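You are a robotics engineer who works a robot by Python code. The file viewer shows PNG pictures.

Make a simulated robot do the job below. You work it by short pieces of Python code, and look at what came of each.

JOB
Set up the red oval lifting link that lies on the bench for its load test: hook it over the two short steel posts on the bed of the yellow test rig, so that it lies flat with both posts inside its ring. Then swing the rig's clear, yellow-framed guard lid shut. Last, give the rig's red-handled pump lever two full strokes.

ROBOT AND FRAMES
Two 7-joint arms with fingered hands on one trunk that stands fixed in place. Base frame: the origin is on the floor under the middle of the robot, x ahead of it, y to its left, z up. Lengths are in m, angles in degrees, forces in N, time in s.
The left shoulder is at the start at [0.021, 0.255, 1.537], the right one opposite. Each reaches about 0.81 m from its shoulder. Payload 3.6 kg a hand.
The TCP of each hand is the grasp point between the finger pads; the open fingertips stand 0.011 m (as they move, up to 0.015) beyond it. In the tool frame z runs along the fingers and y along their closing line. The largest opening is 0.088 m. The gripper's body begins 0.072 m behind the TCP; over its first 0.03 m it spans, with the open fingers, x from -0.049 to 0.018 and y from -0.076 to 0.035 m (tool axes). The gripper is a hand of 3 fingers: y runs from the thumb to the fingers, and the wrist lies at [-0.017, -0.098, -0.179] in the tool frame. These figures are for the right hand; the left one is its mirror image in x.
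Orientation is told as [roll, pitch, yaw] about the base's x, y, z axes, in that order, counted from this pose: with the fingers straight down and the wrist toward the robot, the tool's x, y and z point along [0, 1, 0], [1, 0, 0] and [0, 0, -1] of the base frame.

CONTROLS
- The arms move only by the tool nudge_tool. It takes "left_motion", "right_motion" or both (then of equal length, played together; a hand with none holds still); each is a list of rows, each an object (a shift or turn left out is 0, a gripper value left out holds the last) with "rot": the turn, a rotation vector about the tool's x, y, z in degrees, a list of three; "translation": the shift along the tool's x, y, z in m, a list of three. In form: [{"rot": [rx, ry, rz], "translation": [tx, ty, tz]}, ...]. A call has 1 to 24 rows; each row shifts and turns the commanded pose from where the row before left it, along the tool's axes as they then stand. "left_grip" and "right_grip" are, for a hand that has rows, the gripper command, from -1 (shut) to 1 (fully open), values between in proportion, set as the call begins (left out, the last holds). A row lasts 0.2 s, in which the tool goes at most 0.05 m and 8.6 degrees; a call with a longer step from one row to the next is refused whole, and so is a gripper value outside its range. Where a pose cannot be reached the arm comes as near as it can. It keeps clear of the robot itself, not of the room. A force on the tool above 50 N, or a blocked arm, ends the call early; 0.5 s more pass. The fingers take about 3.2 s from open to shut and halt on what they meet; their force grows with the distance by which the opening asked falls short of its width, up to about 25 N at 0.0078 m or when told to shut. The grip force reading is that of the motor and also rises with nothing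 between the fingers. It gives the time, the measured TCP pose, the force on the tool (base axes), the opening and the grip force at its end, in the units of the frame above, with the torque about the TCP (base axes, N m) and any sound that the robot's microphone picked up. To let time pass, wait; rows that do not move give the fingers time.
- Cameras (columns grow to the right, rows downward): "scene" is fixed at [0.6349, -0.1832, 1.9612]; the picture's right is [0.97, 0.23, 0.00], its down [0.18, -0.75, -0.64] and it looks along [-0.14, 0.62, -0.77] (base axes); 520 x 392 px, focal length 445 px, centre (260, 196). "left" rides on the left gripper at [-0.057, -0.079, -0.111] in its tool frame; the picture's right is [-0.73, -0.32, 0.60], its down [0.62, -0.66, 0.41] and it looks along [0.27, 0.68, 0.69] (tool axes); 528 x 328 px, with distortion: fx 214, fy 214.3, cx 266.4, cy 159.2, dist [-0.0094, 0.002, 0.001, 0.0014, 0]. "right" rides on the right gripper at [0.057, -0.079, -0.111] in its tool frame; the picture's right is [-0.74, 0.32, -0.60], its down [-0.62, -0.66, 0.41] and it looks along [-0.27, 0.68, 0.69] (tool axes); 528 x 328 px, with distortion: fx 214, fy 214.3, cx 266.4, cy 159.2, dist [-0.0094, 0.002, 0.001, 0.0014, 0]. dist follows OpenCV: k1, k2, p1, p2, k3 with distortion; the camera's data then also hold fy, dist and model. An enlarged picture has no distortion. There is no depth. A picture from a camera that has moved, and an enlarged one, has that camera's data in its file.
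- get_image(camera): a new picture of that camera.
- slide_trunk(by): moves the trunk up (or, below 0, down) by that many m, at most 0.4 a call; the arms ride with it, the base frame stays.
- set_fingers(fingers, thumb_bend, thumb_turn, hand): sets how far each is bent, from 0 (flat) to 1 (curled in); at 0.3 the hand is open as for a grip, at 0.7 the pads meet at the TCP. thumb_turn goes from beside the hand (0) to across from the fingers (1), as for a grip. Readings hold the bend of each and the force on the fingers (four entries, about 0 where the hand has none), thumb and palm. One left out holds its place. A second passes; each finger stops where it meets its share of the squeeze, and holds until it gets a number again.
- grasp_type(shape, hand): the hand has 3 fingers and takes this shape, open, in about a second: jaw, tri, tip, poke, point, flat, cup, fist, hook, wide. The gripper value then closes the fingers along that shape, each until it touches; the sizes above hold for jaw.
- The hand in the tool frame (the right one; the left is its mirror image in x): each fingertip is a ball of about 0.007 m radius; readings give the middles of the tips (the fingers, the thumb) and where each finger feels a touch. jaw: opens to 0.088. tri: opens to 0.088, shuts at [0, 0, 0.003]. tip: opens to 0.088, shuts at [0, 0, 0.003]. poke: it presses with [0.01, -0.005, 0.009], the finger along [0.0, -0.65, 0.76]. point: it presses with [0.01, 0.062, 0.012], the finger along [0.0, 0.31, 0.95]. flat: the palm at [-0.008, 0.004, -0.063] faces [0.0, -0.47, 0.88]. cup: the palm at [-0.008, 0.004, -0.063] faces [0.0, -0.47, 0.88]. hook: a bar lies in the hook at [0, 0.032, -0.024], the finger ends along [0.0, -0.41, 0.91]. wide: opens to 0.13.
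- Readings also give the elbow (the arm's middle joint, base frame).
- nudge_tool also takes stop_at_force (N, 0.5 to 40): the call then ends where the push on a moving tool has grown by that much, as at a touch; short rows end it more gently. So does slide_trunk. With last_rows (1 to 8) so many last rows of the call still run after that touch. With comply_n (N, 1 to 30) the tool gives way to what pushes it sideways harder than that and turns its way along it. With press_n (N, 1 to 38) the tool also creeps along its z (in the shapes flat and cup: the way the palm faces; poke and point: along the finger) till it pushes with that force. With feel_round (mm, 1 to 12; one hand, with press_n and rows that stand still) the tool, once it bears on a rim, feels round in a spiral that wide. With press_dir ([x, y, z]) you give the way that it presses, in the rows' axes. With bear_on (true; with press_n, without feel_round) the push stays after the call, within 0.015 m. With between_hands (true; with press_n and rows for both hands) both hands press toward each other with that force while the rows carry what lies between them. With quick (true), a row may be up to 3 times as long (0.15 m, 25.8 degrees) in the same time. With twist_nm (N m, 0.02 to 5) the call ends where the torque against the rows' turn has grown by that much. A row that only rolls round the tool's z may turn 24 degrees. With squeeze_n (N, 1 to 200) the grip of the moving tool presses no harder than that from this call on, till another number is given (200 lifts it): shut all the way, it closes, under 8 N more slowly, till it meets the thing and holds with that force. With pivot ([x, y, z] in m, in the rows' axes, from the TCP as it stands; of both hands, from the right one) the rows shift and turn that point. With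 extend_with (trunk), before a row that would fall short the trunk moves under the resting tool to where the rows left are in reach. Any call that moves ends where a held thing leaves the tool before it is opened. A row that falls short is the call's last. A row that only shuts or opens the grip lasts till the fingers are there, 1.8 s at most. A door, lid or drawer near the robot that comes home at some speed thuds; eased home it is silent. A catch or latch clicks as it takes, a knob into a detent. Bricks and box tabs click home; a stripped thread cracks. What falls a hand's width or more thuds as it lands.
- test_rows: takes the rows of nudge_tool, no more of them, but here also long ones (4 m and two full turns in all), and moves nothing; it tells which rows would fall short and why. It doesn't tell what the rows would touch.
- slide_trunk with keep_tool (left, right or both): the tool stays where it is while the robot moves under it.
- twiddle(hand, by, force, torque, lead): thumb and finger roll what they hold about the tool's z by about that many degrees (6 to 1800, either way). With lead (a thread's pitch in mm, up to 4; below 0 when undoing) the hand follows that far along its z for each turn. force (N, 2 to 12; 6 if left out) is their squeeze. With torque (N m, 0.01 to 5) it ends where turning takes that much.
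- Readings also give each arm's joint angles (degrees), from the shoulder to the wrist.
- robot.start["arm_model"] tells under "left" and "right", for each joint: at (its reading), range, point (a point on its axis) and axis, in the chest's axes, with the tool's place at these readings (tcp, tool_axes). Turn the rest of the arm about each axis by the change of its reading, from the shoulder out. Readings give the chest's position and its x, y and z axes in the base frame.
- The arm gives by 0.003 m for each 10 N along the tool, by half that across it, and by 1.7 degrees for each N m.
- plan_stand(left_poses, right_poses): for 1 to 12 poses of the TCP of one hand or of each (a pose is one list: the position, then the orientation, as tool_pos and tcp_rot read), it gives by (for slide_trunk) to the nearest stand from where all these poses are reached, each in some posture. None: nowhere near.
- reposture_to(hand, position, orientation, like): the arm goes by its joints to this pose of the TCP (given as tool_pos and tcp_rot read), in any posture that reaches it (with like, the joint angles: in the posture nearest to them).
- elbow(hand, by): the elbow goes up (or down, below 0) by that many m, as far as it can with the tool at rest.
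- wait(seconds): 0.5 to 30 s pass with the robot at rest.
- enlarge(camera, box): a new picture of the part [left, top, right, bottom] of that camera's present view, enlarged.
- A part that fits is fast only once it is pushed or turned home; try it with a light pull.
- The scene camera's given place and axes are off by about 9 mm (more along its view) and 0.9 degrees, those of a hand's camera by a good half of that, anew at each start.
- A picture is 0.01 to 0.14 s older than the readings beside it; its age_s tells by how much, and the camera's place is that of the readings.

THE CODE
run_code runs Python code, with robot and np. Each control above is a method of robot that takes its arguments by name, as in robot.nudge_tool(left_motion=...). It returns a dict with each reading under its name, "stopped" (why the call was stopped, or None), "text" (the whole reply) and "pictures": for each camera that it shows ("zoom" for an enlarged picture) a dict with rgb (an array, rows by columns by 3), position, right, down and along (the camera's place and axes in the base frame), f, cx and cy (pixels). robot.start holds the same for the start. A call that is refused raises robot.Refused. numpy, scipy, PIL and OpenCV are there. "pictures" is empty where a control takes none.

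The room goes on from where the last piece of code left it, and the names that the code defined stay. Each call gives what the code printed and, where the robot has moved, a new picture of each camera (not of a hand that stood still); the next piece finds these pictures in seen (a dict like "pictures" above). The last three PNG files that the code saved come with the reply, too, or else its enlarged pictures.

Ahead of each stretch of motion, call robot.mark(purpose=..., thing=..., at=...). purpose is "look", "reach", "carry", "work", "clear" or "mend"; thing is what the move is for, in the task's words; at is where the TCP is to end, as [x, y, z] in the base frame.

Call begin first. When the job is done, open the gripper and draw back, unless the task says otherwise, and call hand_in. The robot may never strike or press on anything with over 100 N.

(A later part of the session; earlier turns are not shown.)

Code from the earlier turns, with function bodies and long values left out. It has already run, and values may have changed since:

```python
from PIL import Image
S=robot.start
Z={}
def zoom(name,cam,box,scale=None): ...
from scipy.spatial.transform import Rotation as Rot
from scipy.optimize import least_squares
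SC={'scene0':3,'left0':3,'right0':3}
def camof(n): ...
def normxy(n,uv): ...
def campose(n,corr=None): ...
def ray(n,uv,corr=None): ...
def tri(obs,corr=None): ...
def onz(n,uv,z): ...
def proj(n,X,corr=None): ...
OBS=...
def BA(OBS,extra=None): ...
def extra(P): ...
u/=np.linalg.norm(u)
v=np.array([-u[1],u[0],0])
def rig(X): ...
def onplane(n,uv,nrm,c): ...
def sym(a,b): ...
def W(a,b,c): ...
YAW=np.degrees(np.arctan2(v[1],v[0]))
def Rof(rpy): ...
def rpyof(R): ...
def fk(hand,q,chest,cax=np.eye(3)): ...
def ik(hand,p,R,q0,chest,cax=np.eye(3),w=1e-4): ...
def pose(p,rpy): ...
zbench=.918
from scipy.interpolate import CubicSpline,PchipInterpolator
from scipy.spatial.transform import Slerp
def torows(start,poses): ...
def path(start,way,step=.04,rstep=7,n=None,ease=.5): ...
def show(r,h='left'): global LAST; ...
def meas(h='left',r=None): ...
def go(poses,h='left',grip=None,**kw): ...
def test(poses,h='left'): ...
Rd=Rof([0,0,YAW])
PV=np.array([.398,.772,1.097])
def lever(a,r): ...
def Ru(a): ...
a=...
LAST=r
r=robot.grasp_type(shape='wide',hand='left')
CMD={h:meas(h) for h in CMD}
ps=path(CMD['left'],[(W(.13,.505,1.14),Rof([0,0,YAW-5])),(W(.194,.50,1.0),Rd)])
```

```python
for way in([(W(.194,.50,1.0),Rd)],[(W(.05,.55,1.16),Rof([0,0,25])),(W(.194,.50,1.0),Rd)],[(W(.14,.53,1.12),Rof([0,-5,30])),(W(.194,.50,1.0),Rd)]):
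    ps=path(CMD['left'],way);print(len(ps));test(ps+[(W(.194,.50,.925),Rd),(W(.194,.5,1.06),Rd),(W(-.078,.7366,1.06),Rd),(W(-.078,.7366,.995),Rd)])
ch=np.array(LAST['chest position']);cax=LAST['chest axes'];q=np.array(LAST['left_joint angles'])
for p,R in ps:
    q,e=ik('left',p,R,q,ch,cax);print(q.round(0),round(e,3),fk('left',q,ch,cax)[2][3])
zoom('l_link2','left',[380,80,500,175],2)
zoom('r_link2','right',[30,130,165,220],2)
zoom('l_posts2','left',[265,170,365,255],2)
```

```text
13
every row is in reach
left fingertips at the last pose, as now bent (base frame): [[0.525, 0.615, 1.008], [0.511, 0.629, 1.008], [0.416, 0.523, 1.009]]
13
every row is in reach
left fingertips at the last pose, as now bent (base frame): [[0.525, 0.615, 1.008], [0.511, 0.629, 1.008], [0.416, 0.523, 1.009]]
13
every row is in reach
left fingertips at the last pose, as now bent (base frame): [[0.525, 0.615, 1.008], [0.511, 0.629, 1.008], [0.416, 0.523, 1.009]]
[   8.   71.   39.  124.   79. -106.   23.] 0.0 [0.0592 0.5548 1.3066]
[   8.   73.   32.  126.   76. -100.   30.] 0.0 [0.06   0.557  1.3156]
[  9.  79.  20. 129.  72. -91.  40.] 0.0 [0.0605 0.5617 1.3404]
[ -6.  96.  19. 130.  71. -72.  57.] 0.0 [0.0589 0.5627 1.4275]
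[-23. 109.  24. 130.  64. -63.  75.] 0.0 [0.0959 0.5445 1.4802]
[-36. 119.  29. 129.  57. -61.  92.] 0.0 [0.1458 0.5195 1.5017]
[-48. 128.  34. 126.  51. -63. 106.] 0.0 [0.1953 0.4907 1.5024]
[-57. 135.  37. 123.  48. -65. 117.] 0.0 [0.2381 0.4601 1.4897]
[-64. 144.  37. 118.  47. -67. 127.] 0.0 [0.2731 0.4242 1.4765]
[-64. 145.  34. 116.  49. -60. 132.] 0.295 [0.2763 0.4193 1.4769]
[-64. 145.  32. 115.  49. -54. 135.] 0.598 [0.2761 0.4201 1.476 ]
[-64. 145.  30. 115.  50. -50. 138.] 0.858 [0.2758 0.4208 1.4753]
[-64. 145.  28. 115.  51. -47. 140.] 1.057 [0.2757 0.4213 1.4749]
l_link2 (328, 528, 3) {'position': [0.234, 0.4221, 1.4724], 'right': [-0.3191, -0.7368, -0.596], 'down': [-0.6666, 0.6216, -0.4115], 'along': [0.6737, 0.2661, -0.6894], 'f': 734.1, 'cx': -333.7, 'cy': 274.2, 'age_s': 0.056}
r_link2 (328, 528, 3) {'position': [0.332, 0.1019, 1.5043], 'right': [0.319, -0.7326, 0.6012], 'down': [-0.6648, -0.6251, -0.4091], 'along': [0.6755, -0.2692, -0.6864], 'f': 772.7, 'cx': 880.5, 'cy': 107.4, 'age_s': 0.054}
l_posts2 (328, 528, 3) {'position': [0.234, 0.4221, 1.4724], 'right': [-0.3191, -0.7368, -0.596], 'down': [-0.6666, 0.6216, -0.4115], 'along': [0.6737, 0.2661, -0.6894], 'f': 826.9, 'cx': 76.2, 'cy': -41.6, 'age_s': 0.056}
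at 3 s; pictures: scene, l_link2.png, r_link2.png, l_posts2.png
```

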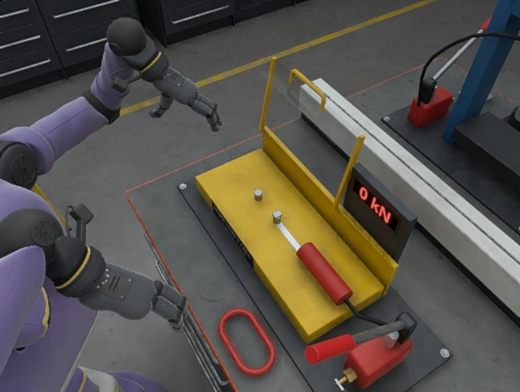

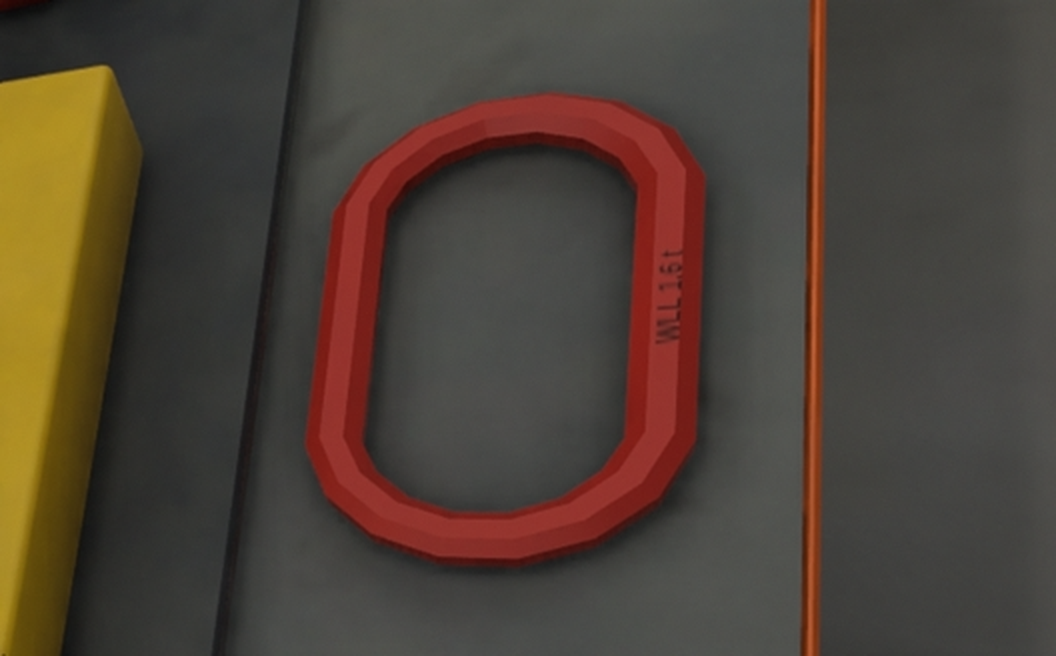

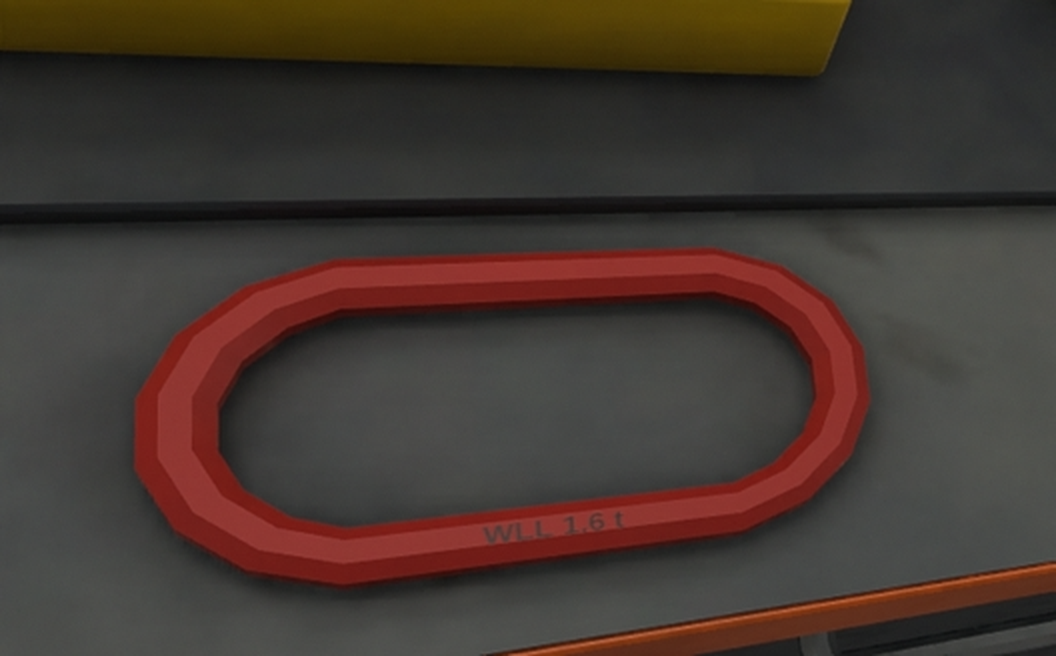

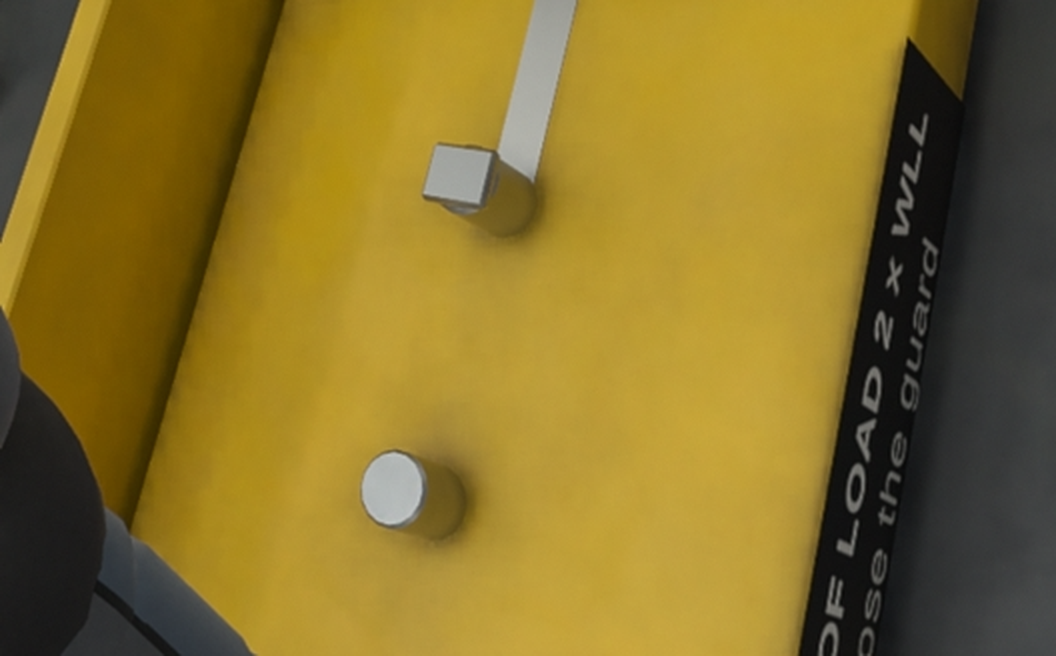

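```python
OBS['k1']+=[('l_link2',(654,430)),('r_link2',(347,551))]
OBS['k2']+=[('l_link2',(671,174)),('r_link2',(742,501))]
OBS['k3']+=[('l_link2',(333,429)),('r_link2',(340,277))]
OBS['k4']+=[('l_link2',(358,205)),('r_link2',(718,262))]
OBS['postA']+=[('l_posts2',(392,489))];OBS['postB']+=[('l_posts2',(460,176))]
OBS['bedFR']+=[('l_link2',(108,66))]
corr,P,sd=BA(OBS,extra);CORR=corr
for c in corr:print(c,corr[c][:3],np.degrees(corr[c][3:]))
for k in P:print(k,rig(P[k]),sd[k],np.array(tri(OBS[k],corr)[1]))
q0=np.array(LAST['left_joint angles'])
for like in([20,20,-35,90,0,-80,70],[15,35,-35,90,20,-80,70]):
    q1,e=ik('left',W(.194,.50,1.0),Rd,np.array(like,float),ch,cax);print(q1.round(0),e)
    for t in np.linspace(0,1,9):
        p,R,pts=fk('left',q0+(q1-q0)*t,ch,cax);print(rig(p),rpyof(R).round(0),'wrist',pts[5],'elbow',pts[3])
```

```text
cost 31.07527316730922 59
scene [ 0.0008 -0.0032 -0.0163] [ 0.5587 -0.2529  0.128 ]
left [ 0.0013 -0.0027  0.0049] [-0.121  -0.2762  0.0344]
right [-0.0034  0.0009 -0.0054] [0.5355 0.6585 0.1567]
postA [-0.1259  0.7437  1.0059] [0.0034 0.0031 0.0046] [0.0002 0.0007 0.0005]
postB [-0.0277  0.7438  1.0131] [0.0035 0.0028 0.0042] [0.0001 0.0008 0.0008]
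boltFR [0.4754 0.593  0.9302] [0.0045 0.0029 0.0049] [0.0001 0.0001]
boltBR [0.4743 0.8932 0.9302] [0.0054 0.0034 0.0049] [0. 0.]
piston [0.4051 0.754  1.0674] [0.0041 0.0028 0.0038] [0.0011 0.001  0.0007]
leverEnd [0.4058 0.5185 1.2847] [0.0031 0.0024 0.0031] [0.0001 0.0001]
valve [0.4043 0.6195 0.9634] [0.0039 0.0027 0.0042] [0.0002 0.0002 0.0002]
bedFR [0.2855 0.6286 0.9799] [0.0036 0.0025 0.0038] [0.0005 0.0004 0.0003 0.0005]
railLtop [-0.2919  0.8971  1.3012] [0.0036 0.0051 0.0043] [0.0006 0.0006]
railRbot [0.0696 0.8555 1.0645] [0.004  0.0034 0.0045] [0.0008 0.0009 0.0016]
wallR [0.285  0.8737 1.0685] [0.0045 0.003  0.0041] [0.0015 0.0006 0.0011]
k1 [0.1532 0.4671 0.9273] [0.0031 0.0023 0.004 ] [0.0004 0.0008 0.0006 0.0008 0.0002]
k2 [0.2466 0.467  0.9275] [0.0032 0.0023 0.004 ] [0.0003 0.0001 0.001  0.0004 0.0015]
k3 [0.1534 0.5509 0.9274] [0.0032 0.0023 0.004 ] [0.001  0.0014 0.0001 0.001  0.0002]
k4 [0.2475 0.5516 0.9271] [0.0034 0.0024 0.004 ] [0.0002 0.0004 0.001  0.0003 0.0009]
[ 27.  16. -36.  95.  -9. -99.  74.] 8.385836029249266e-06
[-0.1203  0.556   1.3632] [ 0.  0. -0.] wrist [0.2129 0.4931 1.5422] elbow [0.0588 0.5544 1.305 ]
[-0.1024  0.5878  1.3063] [-6.  4. 11.] wrist [0.2561 0.5048 1.4893] elbow [0.072  0.5403 1.2687]
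[-0.0776  0.6079  1.2438] [-9. 10. 21.] wrist [0.2982 0.5    1.4316] elbow [0.0869 0.521  1.2349]
[-0.0458  0.6151  1.1805] [-9. 14. 30.] wrist [0.3374 0.4775 1.3732] elbow [0.103  0.4967 1.2045]
[-0.0074  0.6099  1.1214] [-6. 17. 37.] wrist [0.3712 0.4376 1.3179] elbow [0.1196 0.468  1.1781]
[0.0364 0.5939 1.0708] [-3. 16. 42.] wrist [0.3975 0.3821 1.2689] elbow [0.1362 0.4353 1.1563]
[0.0851 0.5692 1.0322] [-0. 13. 45.] wrist [0.4139 0.3141 1.2287] elbow [0.152  0.3994 1.1395]
[0.1378 0.5377 1.008 ] [ 1.  8. 46.] wrist [0.4186 0.2375 1.1987] elbow [0.1665 0.361  1.128 ]
[0.194 0.5   1.   ] [-0.  0. 45.] wrist [0.4105 0.1569 1.1789] elbow [0.179  0.3211 1.1216]
[  31.   20.  -44.   95.   -2. -100.   81.] 1.5100712414587566e-05
[-0.1203  0.556   1.3632] [ 0.  0. -0.] wrist [0.2129 0.4931 1.5422] elbow [0.0588 0.5544 1.305 ]
[-0.0999  0.5853  1.3072] [-6.  5. 11.] wrist [0.2579 0.5025 1.4909] elbow [0.0729 0.5414 1.2717]
[-0.0725  0.6034  1.2462] [-9. 11. 21.] wrist [0.3016 0.4955 1.435 ] elbow [0.0889 0.5238 1.2408]
[-0.0387  0.6094  1.1847] [-9. 15. 29.] wrist [0.3419 0.4713 1.3784] elbow [0.1064 0.5018 1.213 ]
[0.0008 0.6037 1.1271] [-6. 18. 36.] wrist [0.3763 0.4303 1.3245] elbow [0.1247 0.4758 1.1889]
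[0.0446 0.588  1.0773] [-3. 17. 42.] wrist [0.4023 0.3746 1.2763] elbow [0.1431 0.4463 1.169 ]
[0.0917 0.5645 1.0382] [-0. 14. 45.] wrist [0.4175 0.3075 1.2356] elbow [0.1611 0.4139 1.1537]
[0.1417 0.5349 1.0121] [ 1.  8. 46.] wrist [0.4205 0.2334 1.2032] elbow [0.1779 0.3793 1.143 ]
[0.194 0.5   1.   ] [-0.  0. 45.] wrist [0.4105 0.157  1.1789] elbow [0.1929 0.3432 1.137 ]
at 3 s; pictures: none, as the robot has not moved
```

```python
robot.mark(purpose='reach',thing='red oval lifting link',at=W(.199,.506,.92).tolist())
tp=W(.198,.504,1.015)
r=robot.reposture_to(hand='left',position=tp.tolist(),orientation=[0,0,float(YAW)],like=[27,16,-36,95,-9,-99,74]);show(r)
CMD['left']=(tp,Rd)
```

```text
t 7.2 stopped None | rig [0.1984 0.5053 1.0161]
   t: 7.2
   left_tool_pos: [0.4987, 0.2144, 1.0161]
   left_tcp_rot: [0.0, 0.1, 45.0]
   left_contact_force: [1.1, -0.7, 0.0]
   left_wrist_torque: [0.01, 0.02, 0.03]
   left_width: 0.1291
   left_finger_force: 0.1
   left_shape: wide
   left_bend: [0.15, 0.0, 1.0]
   left_finger forces: [0.1, 0.0, 0.1, 0.0, 0.0, 0.0]
   left_fingertips: [[-0.0102, 0.0724, -0.0105], [0.0101, 0.072, -0.0111], [-0.0008, -0.0706, -0.0134]]
   left_joint angles: [26.6, 13.6, -33.3, 97.0, -11.2, -101.2, 70.9]
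   left_elbow: [0.1814, 0.3121, 1.1216]
   trunk travel left (down, up): [-0.528, 0.229]
   chest position: [0.0106, 0.0015, 1.3848]
   chest axes: [[0.9998, 0.0, -0.0193], [0.0, 1.0, -0.0005], [0.0193, 0.0005, 0.9998]]
at 7 s; pictures: scene, left
```

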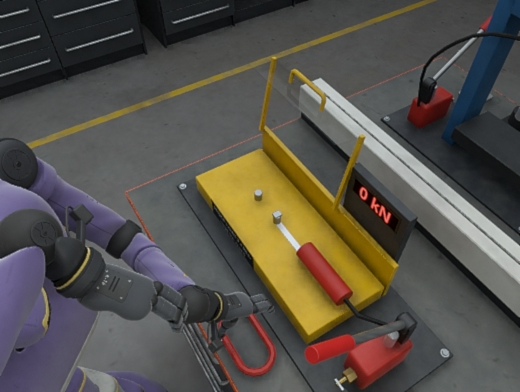

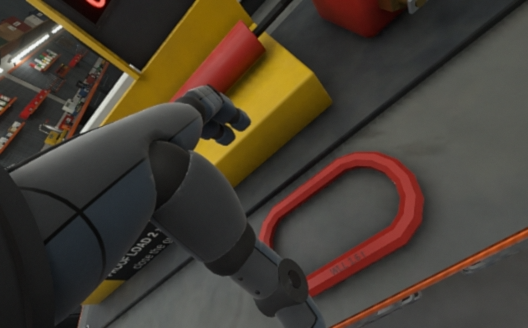

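```python
zoom('l_link3','left',[220,120,460,310],2)
zoom('l_bed3','left',[120,0,380,170],2)
zoom('r_link3','right',[0,80,180,220],2)
for n in('l_link3','l_bed3'):
    for k in('k1','k2','k3','k4','bedFR','railRbot'):print(n,k,proj(n,P[k]).round())
```

```text
l_link3 (328, 528, 3) {'position': [0.4812, 0.1188, 1.126], 'right': [0.2941, -0.7456, -0.598], 'down': [-0.9107, -0.0287, -0.4121], 'along': [0.2901, 0.6657, -0.6876], 'f': 368.6, 'cx': 136.9, 'cy': 68.0, 'age_s': 0.054}
l_bed3 (328, 528, 3) {'position': [0.4812, 0.1188, 1.126], 'right': [0.2941, -0.7456, -0.598], 'down': [-0.9107, -0.0287, -0.4121], 'along': [0.2901, 0.6657, -0.6876], 'f': 409.0, 'cx': 296.7, 'cy': 307.6, 'age_s': 0.054}
r_link3 (328, 528, 3) {'position': [0.3318, 0.1009, 1.5033], 'right': [0.3194, -0.7349, 0.5982], 'down': [-0.6666, -0.623, -0.4093], 'along': [0.6735, -0.2681, -0.6888], 'f': 495.6, 'cx': 637.3, 'cy': 186.6, 'age_s': 0.052}
l_link3 k1 [[396. 605.]]
l_link3 k2 [[729. 415.]]
l_link3 k3 [[289. 326.]]
l_link3 k4 [[524. 150.]]
l_link3 bedFR [[ 426. -169.]]
l_link3 railRbot [[-184. -147.]]
l_bed3 k1 [[ 729. 1136.]]
l_bed3 k2 [[1099.  925.]]
l_bed3 k3 [[610. 826.]]
l_bed3 k4 [[871. 631.]]
l_bed3 bedFR [[762. 277.]]
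l_bed3 railRbot [[ 86. 301.]]
at 7 s; pictures: l_link3.png, l_bed3.png, r_link3.png
```

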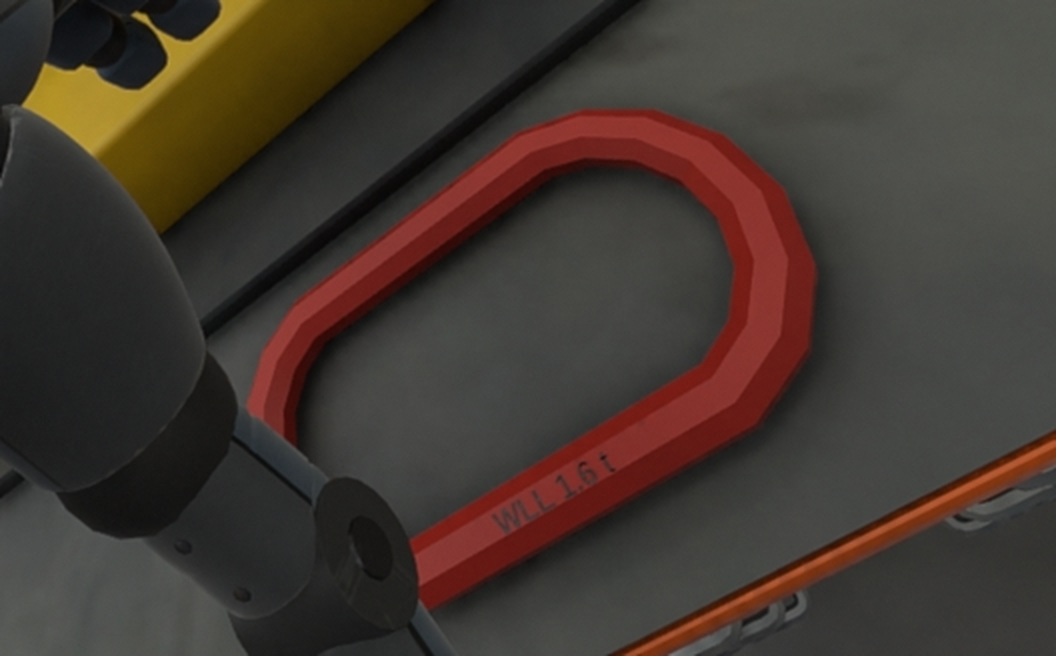

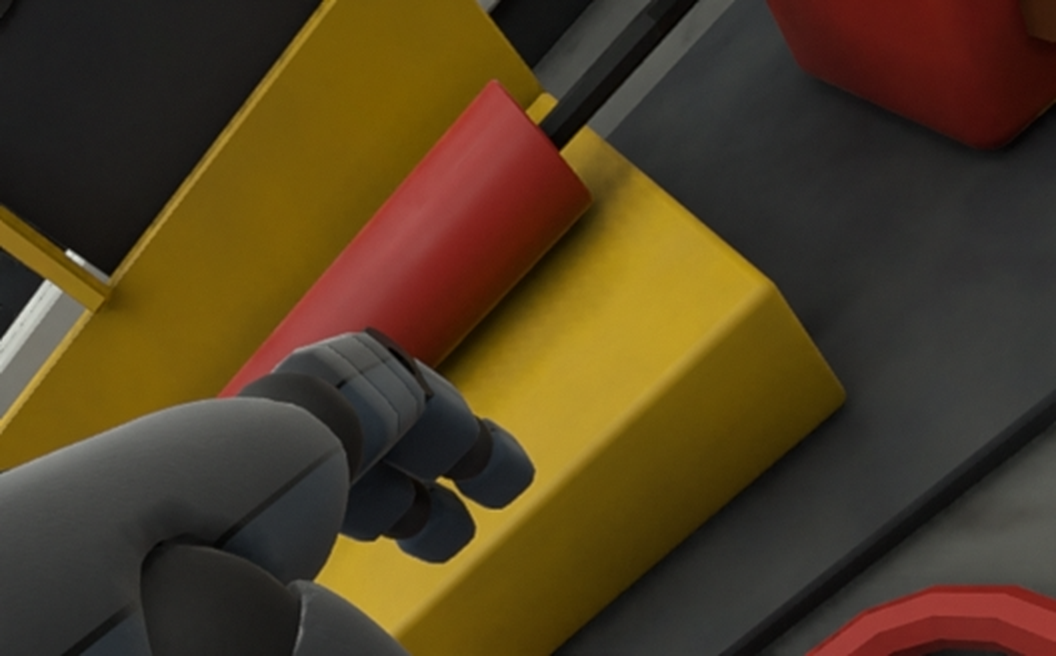

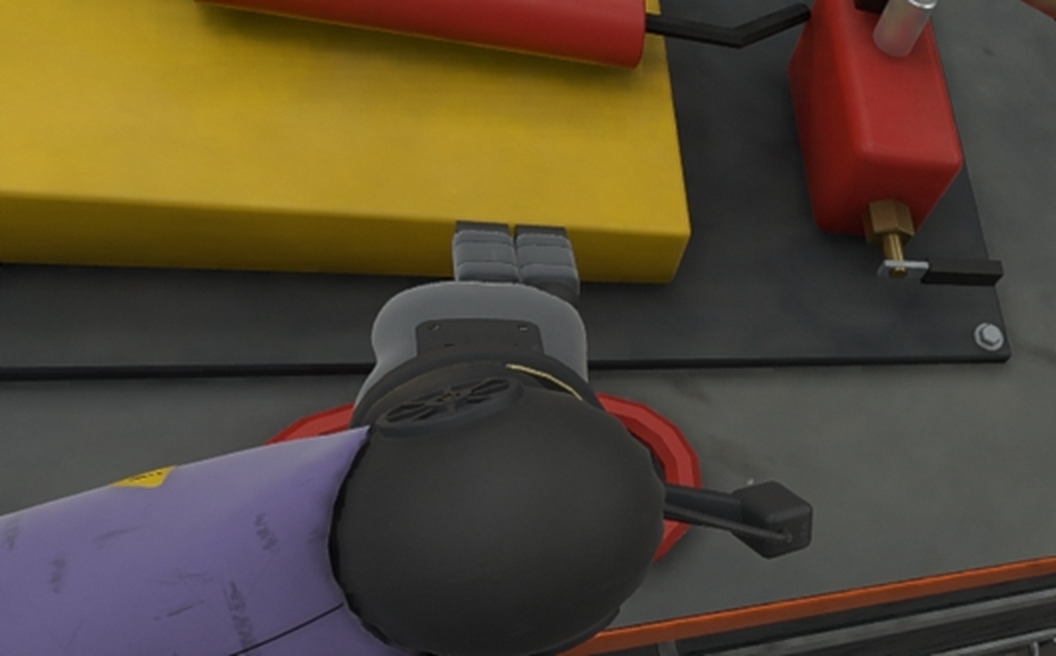

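```python
OBS['k2']+=[('l_link3',(725,392))];OBS['k3']+=[('l_link3',(302,315))];OBS['k4']+=[('l_link3',(530,151))]
OBS['bedFR']+=[('l_bed3',(772,282)),('r_link3',(689,233))];OBS['railRbot']+=[('l_bed3',(99,300))]
OBS['boltFR']+=[('r_link3',(989,335))];OBS['valve']+=[('r_link3',(897,272))]
VC={}
def vkey(n):return (camof(n),)+tuple(np.round(Z[n]['position'],4))
def campose(n,corr=None):
    p=Z[n]; cc=(corr or CORR);c=cc[camof(n)]+cc.get(vkey(n),0)
    R=np.array([p['right'],p['down'],p['along']]).T
    U,_,Vt=np.linalg.svd(R);R=U@Vt
    return np.array(p['position'])+R@c[:3], R@Rot.from_rotvec(c[3:]).as_matrix()
def BA(OBS,extra=None):
    names=list(OBS);cams=['scene','left','right']+sorted({vkey(n) for k in OBS for n,_ in OBS[k] if n[0]!='s'});m=6*len(cams)
    x0=np.r_[np.concatenate([CORR.get(c,np.zeros(6)) for c in cams]),np.concatenate([tri(OBS[k])[0] for k in names])]
    NX={(n,uv):normxy(n,uv) for k in OBS for n,uv in OBS[k]}
    def res(x):
        corr={c:x[6*i:6*i+6] for i,c in enumerate(cams)};P={k:x[m+3*i:m+3+3*i] for i,k in enumerate(names)}
        r=[];cp={n:campose(n,corr) for n in {n for n,_ in NX}}
        for c in cams:
            if isinstance(c,str):
                f=1 if c=='scene' else .55
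                r+=list(corr[c][:3]/(np.array([.005,.005,.008])*f))+list(corr[c][3:]/(np.radians(.52)*f))
            else:r+=list(corr[c][:3]/.0008)+list(corr[c][3:]/np.radians(.12))
        for k in names:
            for n,uv in OBS[k]:
                o,R=cp[n];q=(P[k]-o)@R
                sg=2.0/(Z[n]['f']*SC.get(n,2))
                r+=list((q[:2]/q[2]-NX[n,uv])/np.hypot(sg,(.0015 if k[:4] in('rail','wall') else .0004)/q[2]))
        if extra:r+=extra(P)
        return np.array(r)
    s=least_squares(res,x0);x=s.x
    cov=np.linalg.inv(s.jac.T@s.jac);sd=np.sqrt(np.diag(cov))
    print('cost',s.cost,len(s.fun)-len(x))
    return {c:x[6*i:6*i+6] for i,c in enumerate(cams)},{k:x[m+3*i:m+3+3*i] for i,k in enumerate(names)},{k:sd[m+3*i:m+3+3*i] for i,k in enumerate(names)}
CORR,P,sd=BA(OBS,extra)
for c in CORR:print(c if isinstance(c,str) else c[0]+' view',CORR[c][:3],np.degrees(CORR[c][3:]))
for k in P:print(k,rig(P[k]),sd[k],np.array(tri(OBS[k])[1]))
p,R=meas();print(proj('l_bed3',np.array([[-.01,.0716,-.0103],[.01,.0716,-.0103]])@R.T+p))
zbench=P['k1'][2]-.0165
print('plate edge',rig(onz('l_link3',(430,172),zbench)))
```

```text
cost 28.40807614282055 75
scene [ 0.0014 -0.0029 -0.0205] [ 0.6046 -0.2665  0.1798]
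left [0.0002 0.0028 0.0044] [-0.2837 -0.3049  0.1945]
right [-0.001  -0.0005 -0.0017] [ 0.2237 -0.0053  0.0886]
left view [0.0002 0.0001 0.0004] [-0.0347 -0.0213  0.0614]
left view [0.     0.     0.0002] [-0.0114 -0.0377 -0.0273]
left view [-0.0002  0.0001 -0.0005] [-0.0038  0.0053  0.0002]
right view [ 0.0001 -0.0002 -0.    ] [0.0488 0.0401 0.0128]
right view [-0.0006  0.0003 -0.    ] [-0.0829 -0.0993 -0.0004]
right view [ 0.0003 -0.0002 -0.    ] [0.0735 0.0582 0.0032]
postA [-0.1337  0.7486  0.9967] [0.0023 0.0021 0.0037] [0.0004 0.0004 0.0004]
postB [-0.0341  0.7486  1.004 ] [0.0022 0.0019 0.0034] [0.     0.0005 0.0005]
boltFR [0.4748 0.5959 0.917 ] [0.0029 0.0023 0.0043] [0.0006 0.0003 0.0009]
boltBR [0.4745 0.9009 0.917 ] [0.0031 0.0027 0.0043] [0.0001 0.0001]
piston [0.4045 0.7591 1.0569] [0.0021 0.0021 0.0033] [0.0008 0.001  0.0005]
leverEnd [0.406  0.5196 1.2807] [0.0021 0.0019 0.003 ] [0. 0.]
valve [0.4033 0.6231 0.951 ] [0.0021 0.0021 0.0035] [0.0002 0.0003 0.0001 0.0005]
bedFR [0.2833 0.6318 0.9693] [0.002  0.0019 0.003 ] [0.0006 0.0004 0.0004 0.0003 0.0001 0.0005]
railLtop [-0.3013  0.9041  1.2961] [0.003  0.0049 0.0046] [0.0006 0.0006]
railRbot [0.0656 0.8606 1.0578] [0.0024 0.0026 0.0034] [0.0011 0.0004 0.0014 0.0004]
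wallR [0.2828 0.8804 1.0583] [0.0029 0.0025 0.0042] [0.002  0.0006 0.0016]
k1 [0.1489 0.4681 0.9158] [0.002  0.002  0.0031] [0.0004 0.0005 0.0003 0.0006 0.0003]
k2 [0.2435 0.4683 0.9161] [0.002  0.002  0.0031] [0.0006 0.0004 0.0005 0.0005 0.0011 0.0008]
k3 [0.1491 0.5533 0.9158] [0.002  0.002  0.0031] [0.0009 0.0016 0.0003 0.0014 0.0007 0.0003]
k4 [0.2442 0.5536 0.9154] [0.002  0.002  0.0031] [0.0005 0.0004 0.0005 0.0003 0.0006 0.0014]
[[496.5283 454.9766]
 [434.5124 515.1127]]
plate edge [0.2109 0.5796 0.8993]
at 7 s; pictures: none, as the robot has not moved
```

```python
from PIL import ImageDraw
zoom('l_tips','left',[180,80,270,155],2)
zoom('s_tips','scene',[195,275,300,385],2)
def draw(n,pts,rad=.007,out=None):
    s=SC.get(n,2);im=Image.fromarray(Z[n]['rgb']);im=im.resize((im.width*s,im.height*s),Image.LANCZOS);d=ImageDraw.Draw(im)
    o,R=campose(n)
    for X in pts:
        c=proj(n,X)[0];rr=rad*Z[n]['f']*s/((X-o)@R[:,2]);d.ellipse([c[0]-rr,c[1]-rr,c[0]+rr,c[1]+rr],outline='cyan')
    im.save(out or n+'.png')
tips=np.array([[-.01,.0716,-.0103],[.01,.0716,-.0103],[0,-.0708,-.0128]])@R.T+p
draw('l_tips',tips);draw('s_tips',tips)
p0,R0_=meas('left',S);tips0=np.array([[-.01,.051,.003],[.01,.051,.003],[0,-.052,.001]])@R0_.T+p0
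draw('left0',tips0)
```

```text
l_tips (328, 528, 3) {'position': [0.4812, 0.1188, 1.126], 'right': [0.2941, -0.7456, -0.598], 'down': [-0.9107, -0.0287, -0.4121], 'along': [0.2901, 0.6657, -0.6876], 'f': 932.8, 'cx': 445.5, 'cy': 346.6, 'age_s': 0.054}
s_tips (392, 520, 3) {'position': [0.6349, -0.1832, 1.9612], 'right': [0.9739, 0.2268, 0.0], 'down': [0.1751, -0.7519, -0.6356], 'along': [-0.1441, 0.6191, -0.772], 'f': 1587.1, 'cx': 304.5, 'cy': -281.5, 'age_s': 0.091}
at 7 s; pictures: l_tips.png, s_tips.png, left0.png
```

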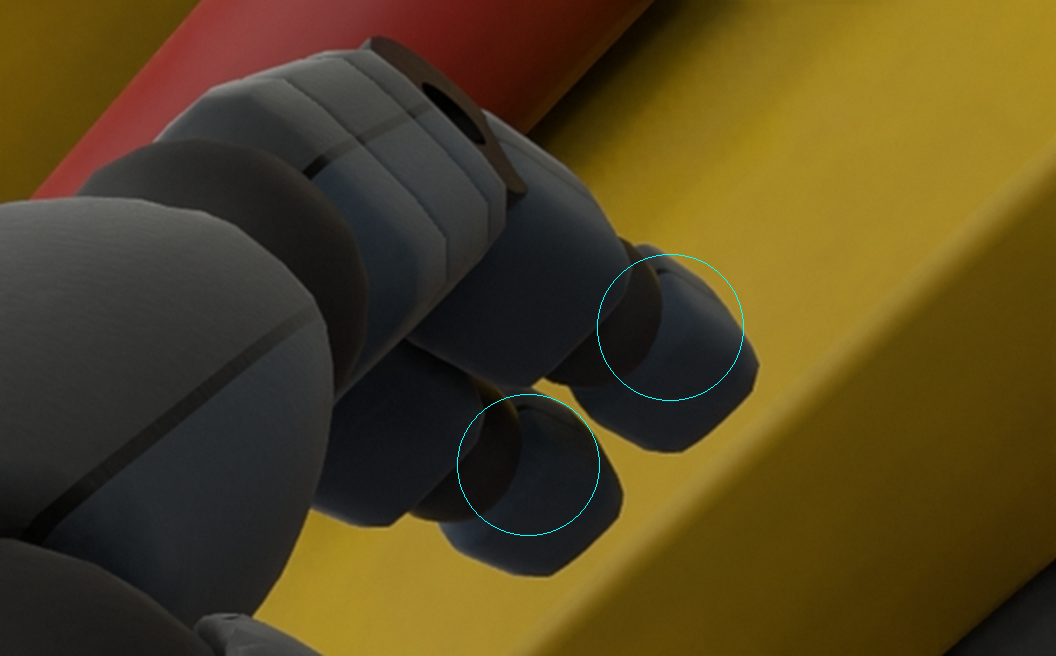

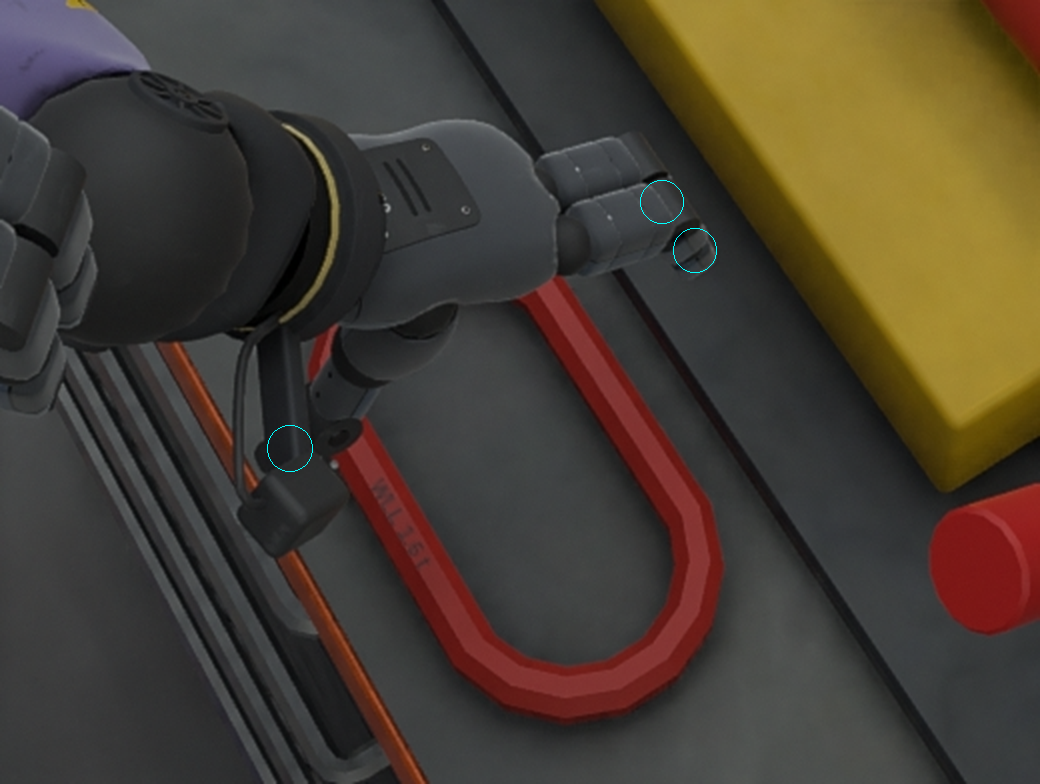

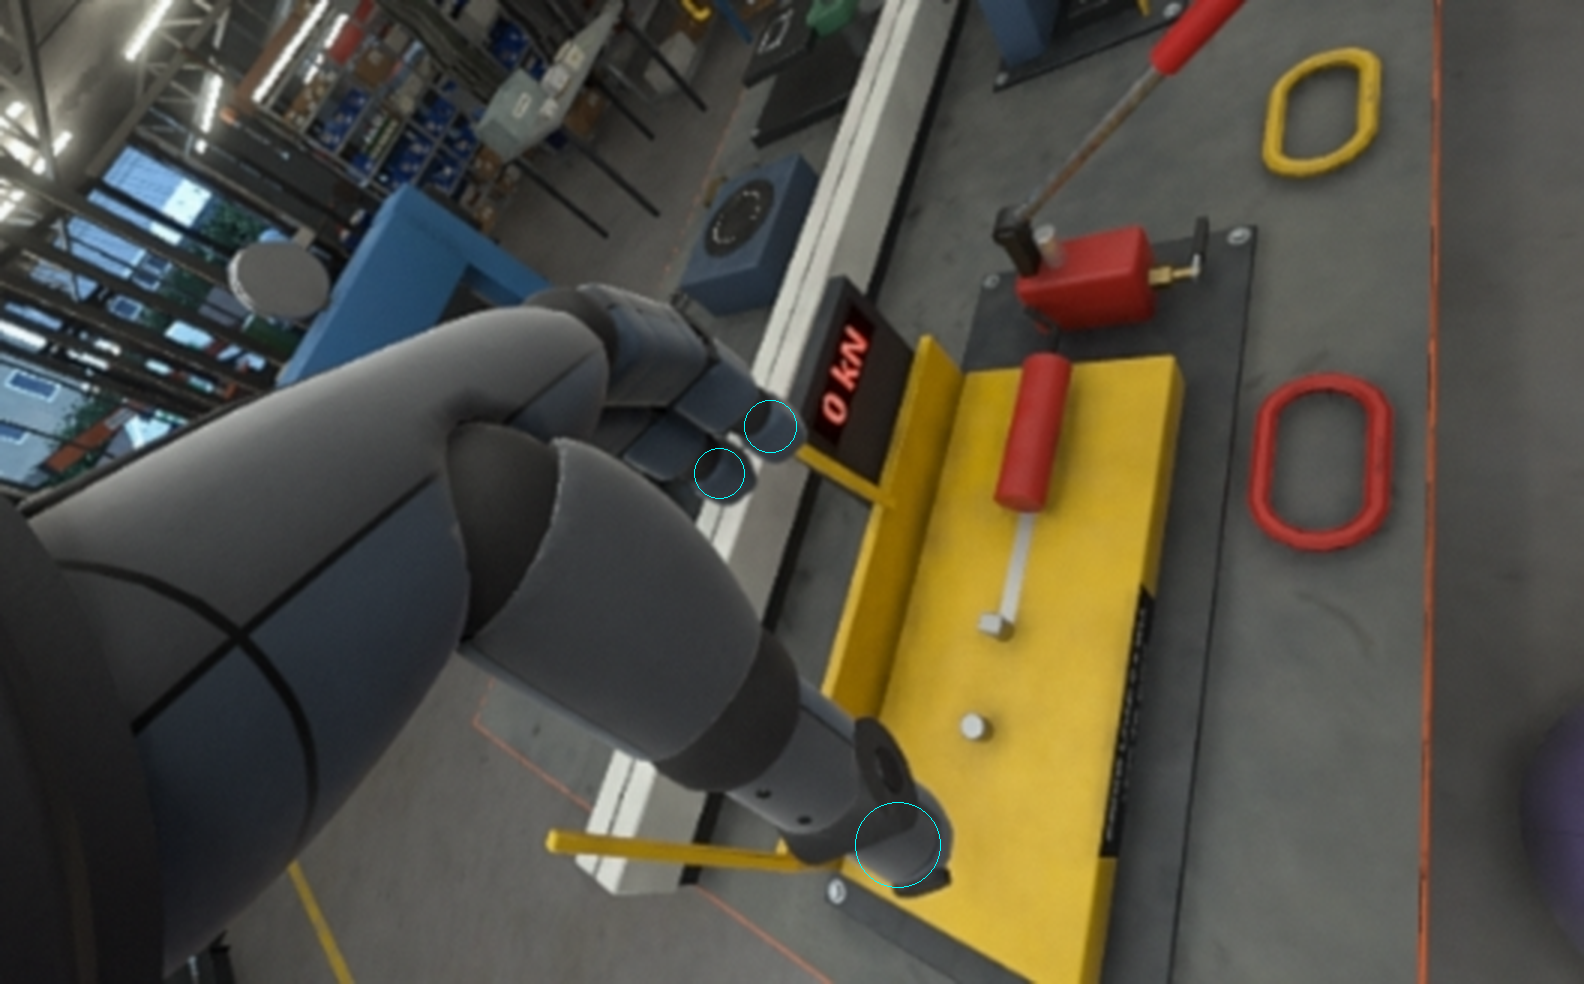

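```python
robot.mark(purpose='reach',thing='red oval lifting link',at=W(.1964,.506,.903).tolist())
r=go(path(CMD['left'],[(W(.1964,.506,.928),Rd)],n=5),grip=.72)
zoom('l_g1','left',[150,40,400,328],2)
zoom('l_g2','left',[190,70,320,190],2)
zoom('s_g1','scene',[195,285,300,392],2)
p,R=meas();tips=np.array(r['left_fingertips'])@R.T+p;print([rig(t) for t in tips])
for n in('l_g1','l_g2','s_g1'):draw(n,list(tips)+[P[k] for k in('k1','k2','k3','k4')],.001)
```

```text
t 8.8 stopped None | rig [0.1957 0.5052 0.9255]
   t: 8.8
   left_tool_pos: [0.4967, 0.2163, 0.9255]
   left_tcp_rot: [0.1, 0.1, 45.0]
   left_contact_force: [0.0, -0.3, 0.2]
   left_wrist_torque: [-0.01, -0.02, 0.04]
   left_width: 0.1119
   left_finger_force: 0.0
   left_shape: wide
   left_bend: [0.23, 0.0, 1.0]
   left_finger forces: [0.0, 0.0, 0.1, 0.1, 0.1, 0.1]
   left_fingertips: [[-0.0109, 0.0622, -0.0035], [0.0093, 0.0617, -0.0027], [-0.0013, -0.0626, -0.0045]]
   left_joint angles: [23.0, 12.6, -35.6, 83.4, -13.6, -86.4, 77.3]
   left_elbow: [0.1625, 0.3065, 1.1085]
   left joints allow a turn about the tool's z of: [160.0, -80.0]
   trunk travel left (down, up): [-0.528, 0.229]
   chest position: [0.0105, 0.0015, 1.3852]
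   chest axes: [[0.9998, 0.0, -0.0193], [0.0, 1.0, -0.0004], [0.0193, 0.0004, 0.9998]]
err [-0.0007 -0.0008 -0.0025]
l_g1 (328, 528, 3) {'position': [0.4815, 0.1203, 1.0369], 'right': [0.2929, -0.746, -0.598], 'down': [-0.9115, -0.0289, -0.4103], 'along': [0.2889, 0.6653, -0.6885], 'f': 242.6, 'cx': 254.6, 'cy': 136.1, 'age_s': 0.048}
l_g2 (328, 528, 3) {'position': [0.4815, 0.1203, 1.0369], 'right': [0.2929, -0.746, -0.598], 'down': [-0.9115, -0.0289, -0.4103], 'along': [0.2889, 0.6653, -0.6885], 'f': 584.1, 'cx': 295.5, 'cy': 244.3, 'age_s': 0.048}
s_g1 (392, 520, 3) {'position': [0.6349, -0.1832, 1.9612], 'right': [0.9739, 0.2268, 0.0], 'down': [0.1751, -0.7519, -0.6356], 'along': [-0.1441, 0.6191, -0.772], 'f': 1631.6, 'cx': 305.8, 'cy': -326.1, 'age_s': 0.084}
[array([0.2063, 0.5674, 0.9289]), array([0.1861, 0.5668, 0.9281]), array([0.1973, 0.4426, 0.9301])]
at 9 s; pictures: scene, left, l_g1.png, l_g2.png, s_g1.png
```

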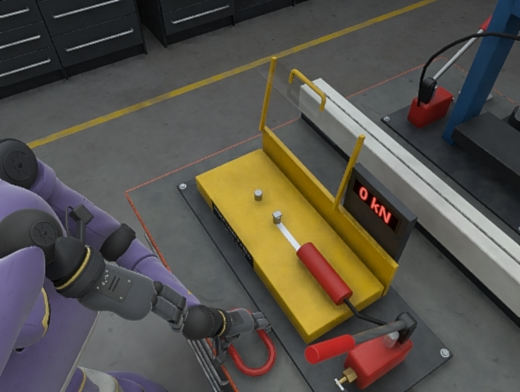

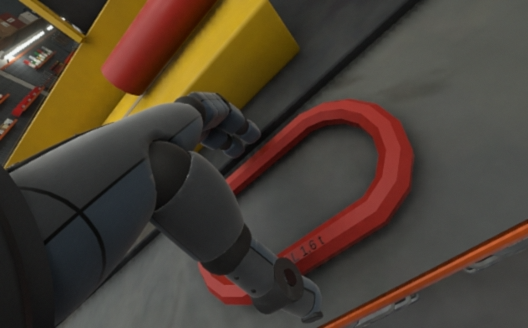

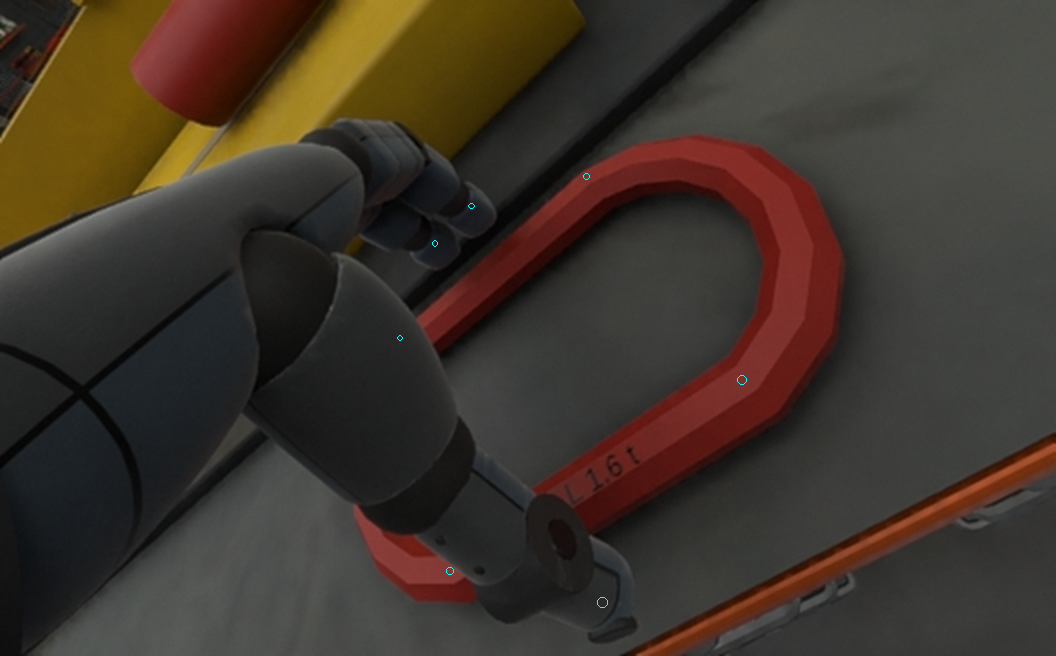

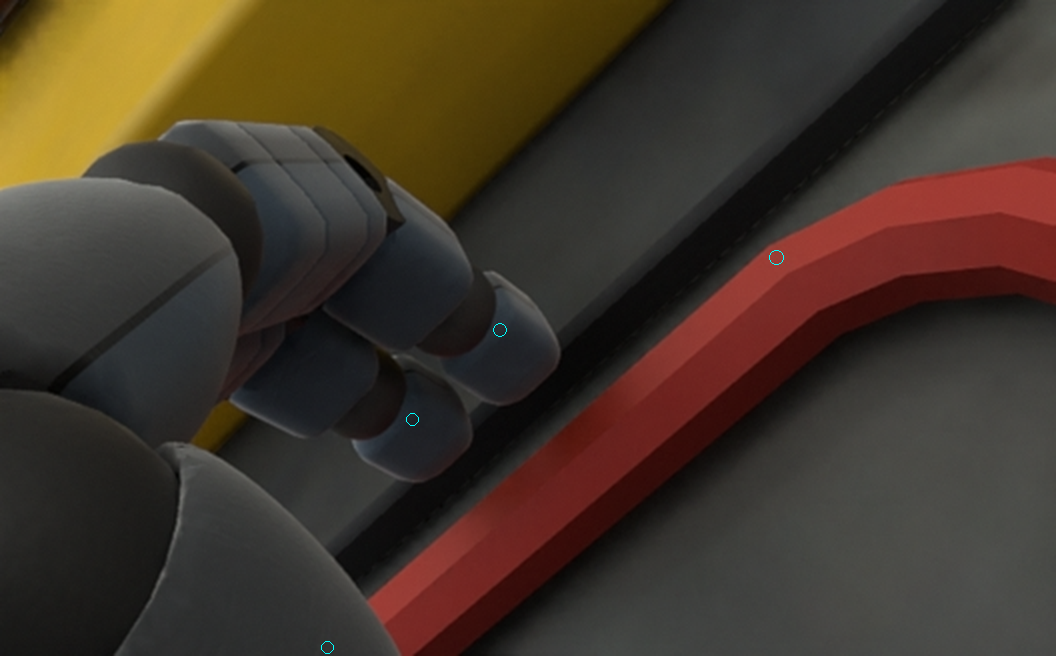

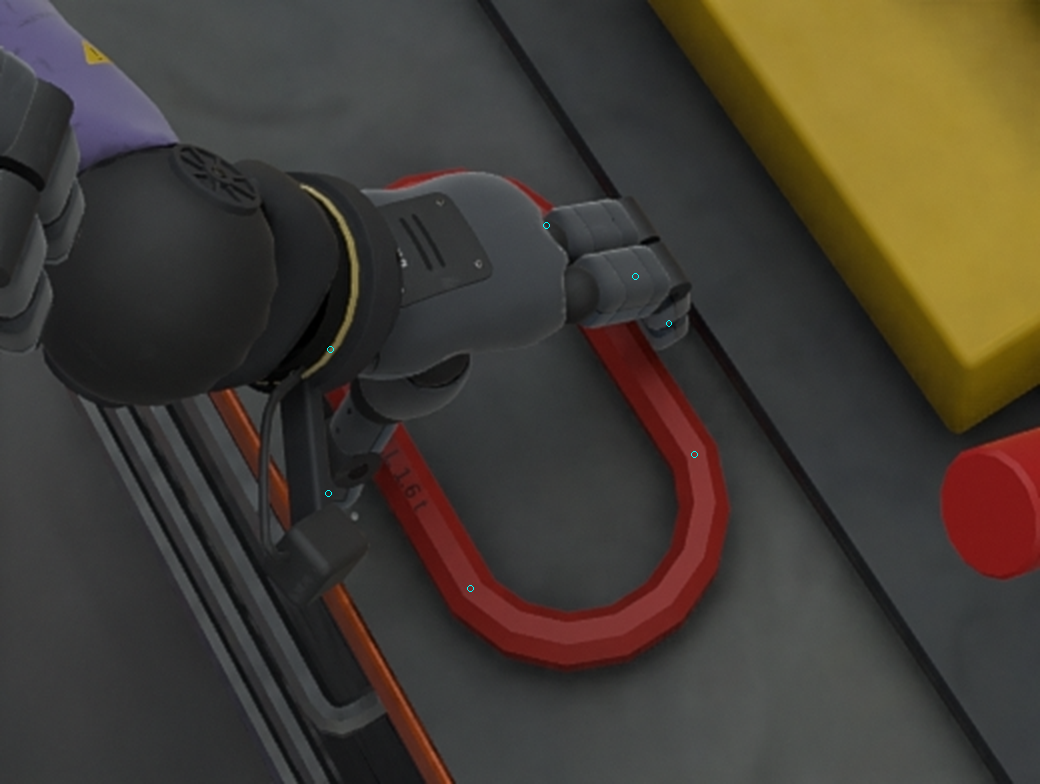

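```python
ps=[(W(.1964,.508,z),Rd) for z in(.923,.918,.914,.911,.909,.907,.9055,.904,.9025)]
r=go(ps,stop_at_force=3)
zoom('l_g1','left',[150,40,400,328],2)
```

```text
t 10.9 stopped None | rig [0.1967 0.5091 0.9033]
   t: 10.9
   left_tool_pos: [0.5002, 0.2184, 0.9033]
   left_tcp_rot: [0.0, 0.0, 45.0]
   left_contact_force: [1.0, 0.8, 1.7]
   left_wrist_torque: [0.06, -0.03, 0.0]
   left_width: 0.112
   left_finger_force: 0.1
   left_shape: wide
   left_bend: [0.21, 0.0, 1.0]
   left_finger forces: [1.3, 1.1, 0.1, 0.0, 0.5, 0.0]
   left_fingertips: [[-0.0099, 0.0643, -0.0037], [0.0099, 0.0647, -0.0043], [0.0005, -0.0634, -0.0064]]
   left_touch: [[-0.0102, 0.0563, -0.0154], [0.0102, 0.0556, -0.0143], [0.0017, -0.05, -0.0154]]
   left_joint angles: [22.9, 11.7, -35.8, 78.5, -14.6, -82.0, 78.8]
   left_elbow: [0.1636, 0.302, 1.112]
   left joints allow a turn about the tool's z of: [150.0, -70.0]
   trunk travel left (down, up): [-0.528, 0.229]
   chest position: [0.0105, 0.0016, 1.3852]
   chest axes: [[0.9998, 0.0, -0.0192], [0.0, 1.0, -0.0005], [0.0192, 0.0005, 0.9998]]
err [0.0003 0.0011 0.0008]
l_g1 (328, 528, 3) {'position': [0.4835, 0.1219, 1.0136], 'right': [0.2947, -0.7453, -0.598], 'down': [-0.9097, -0.0272, -0.4143], 'along': [0.2924, 0.6662, -0.6861], 'f': 242.6, 'cx': 254.6, 'cy': 136.1, 'age_s': 0.039}
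at 11 s; pictures: scene, left, l_g1.png
```

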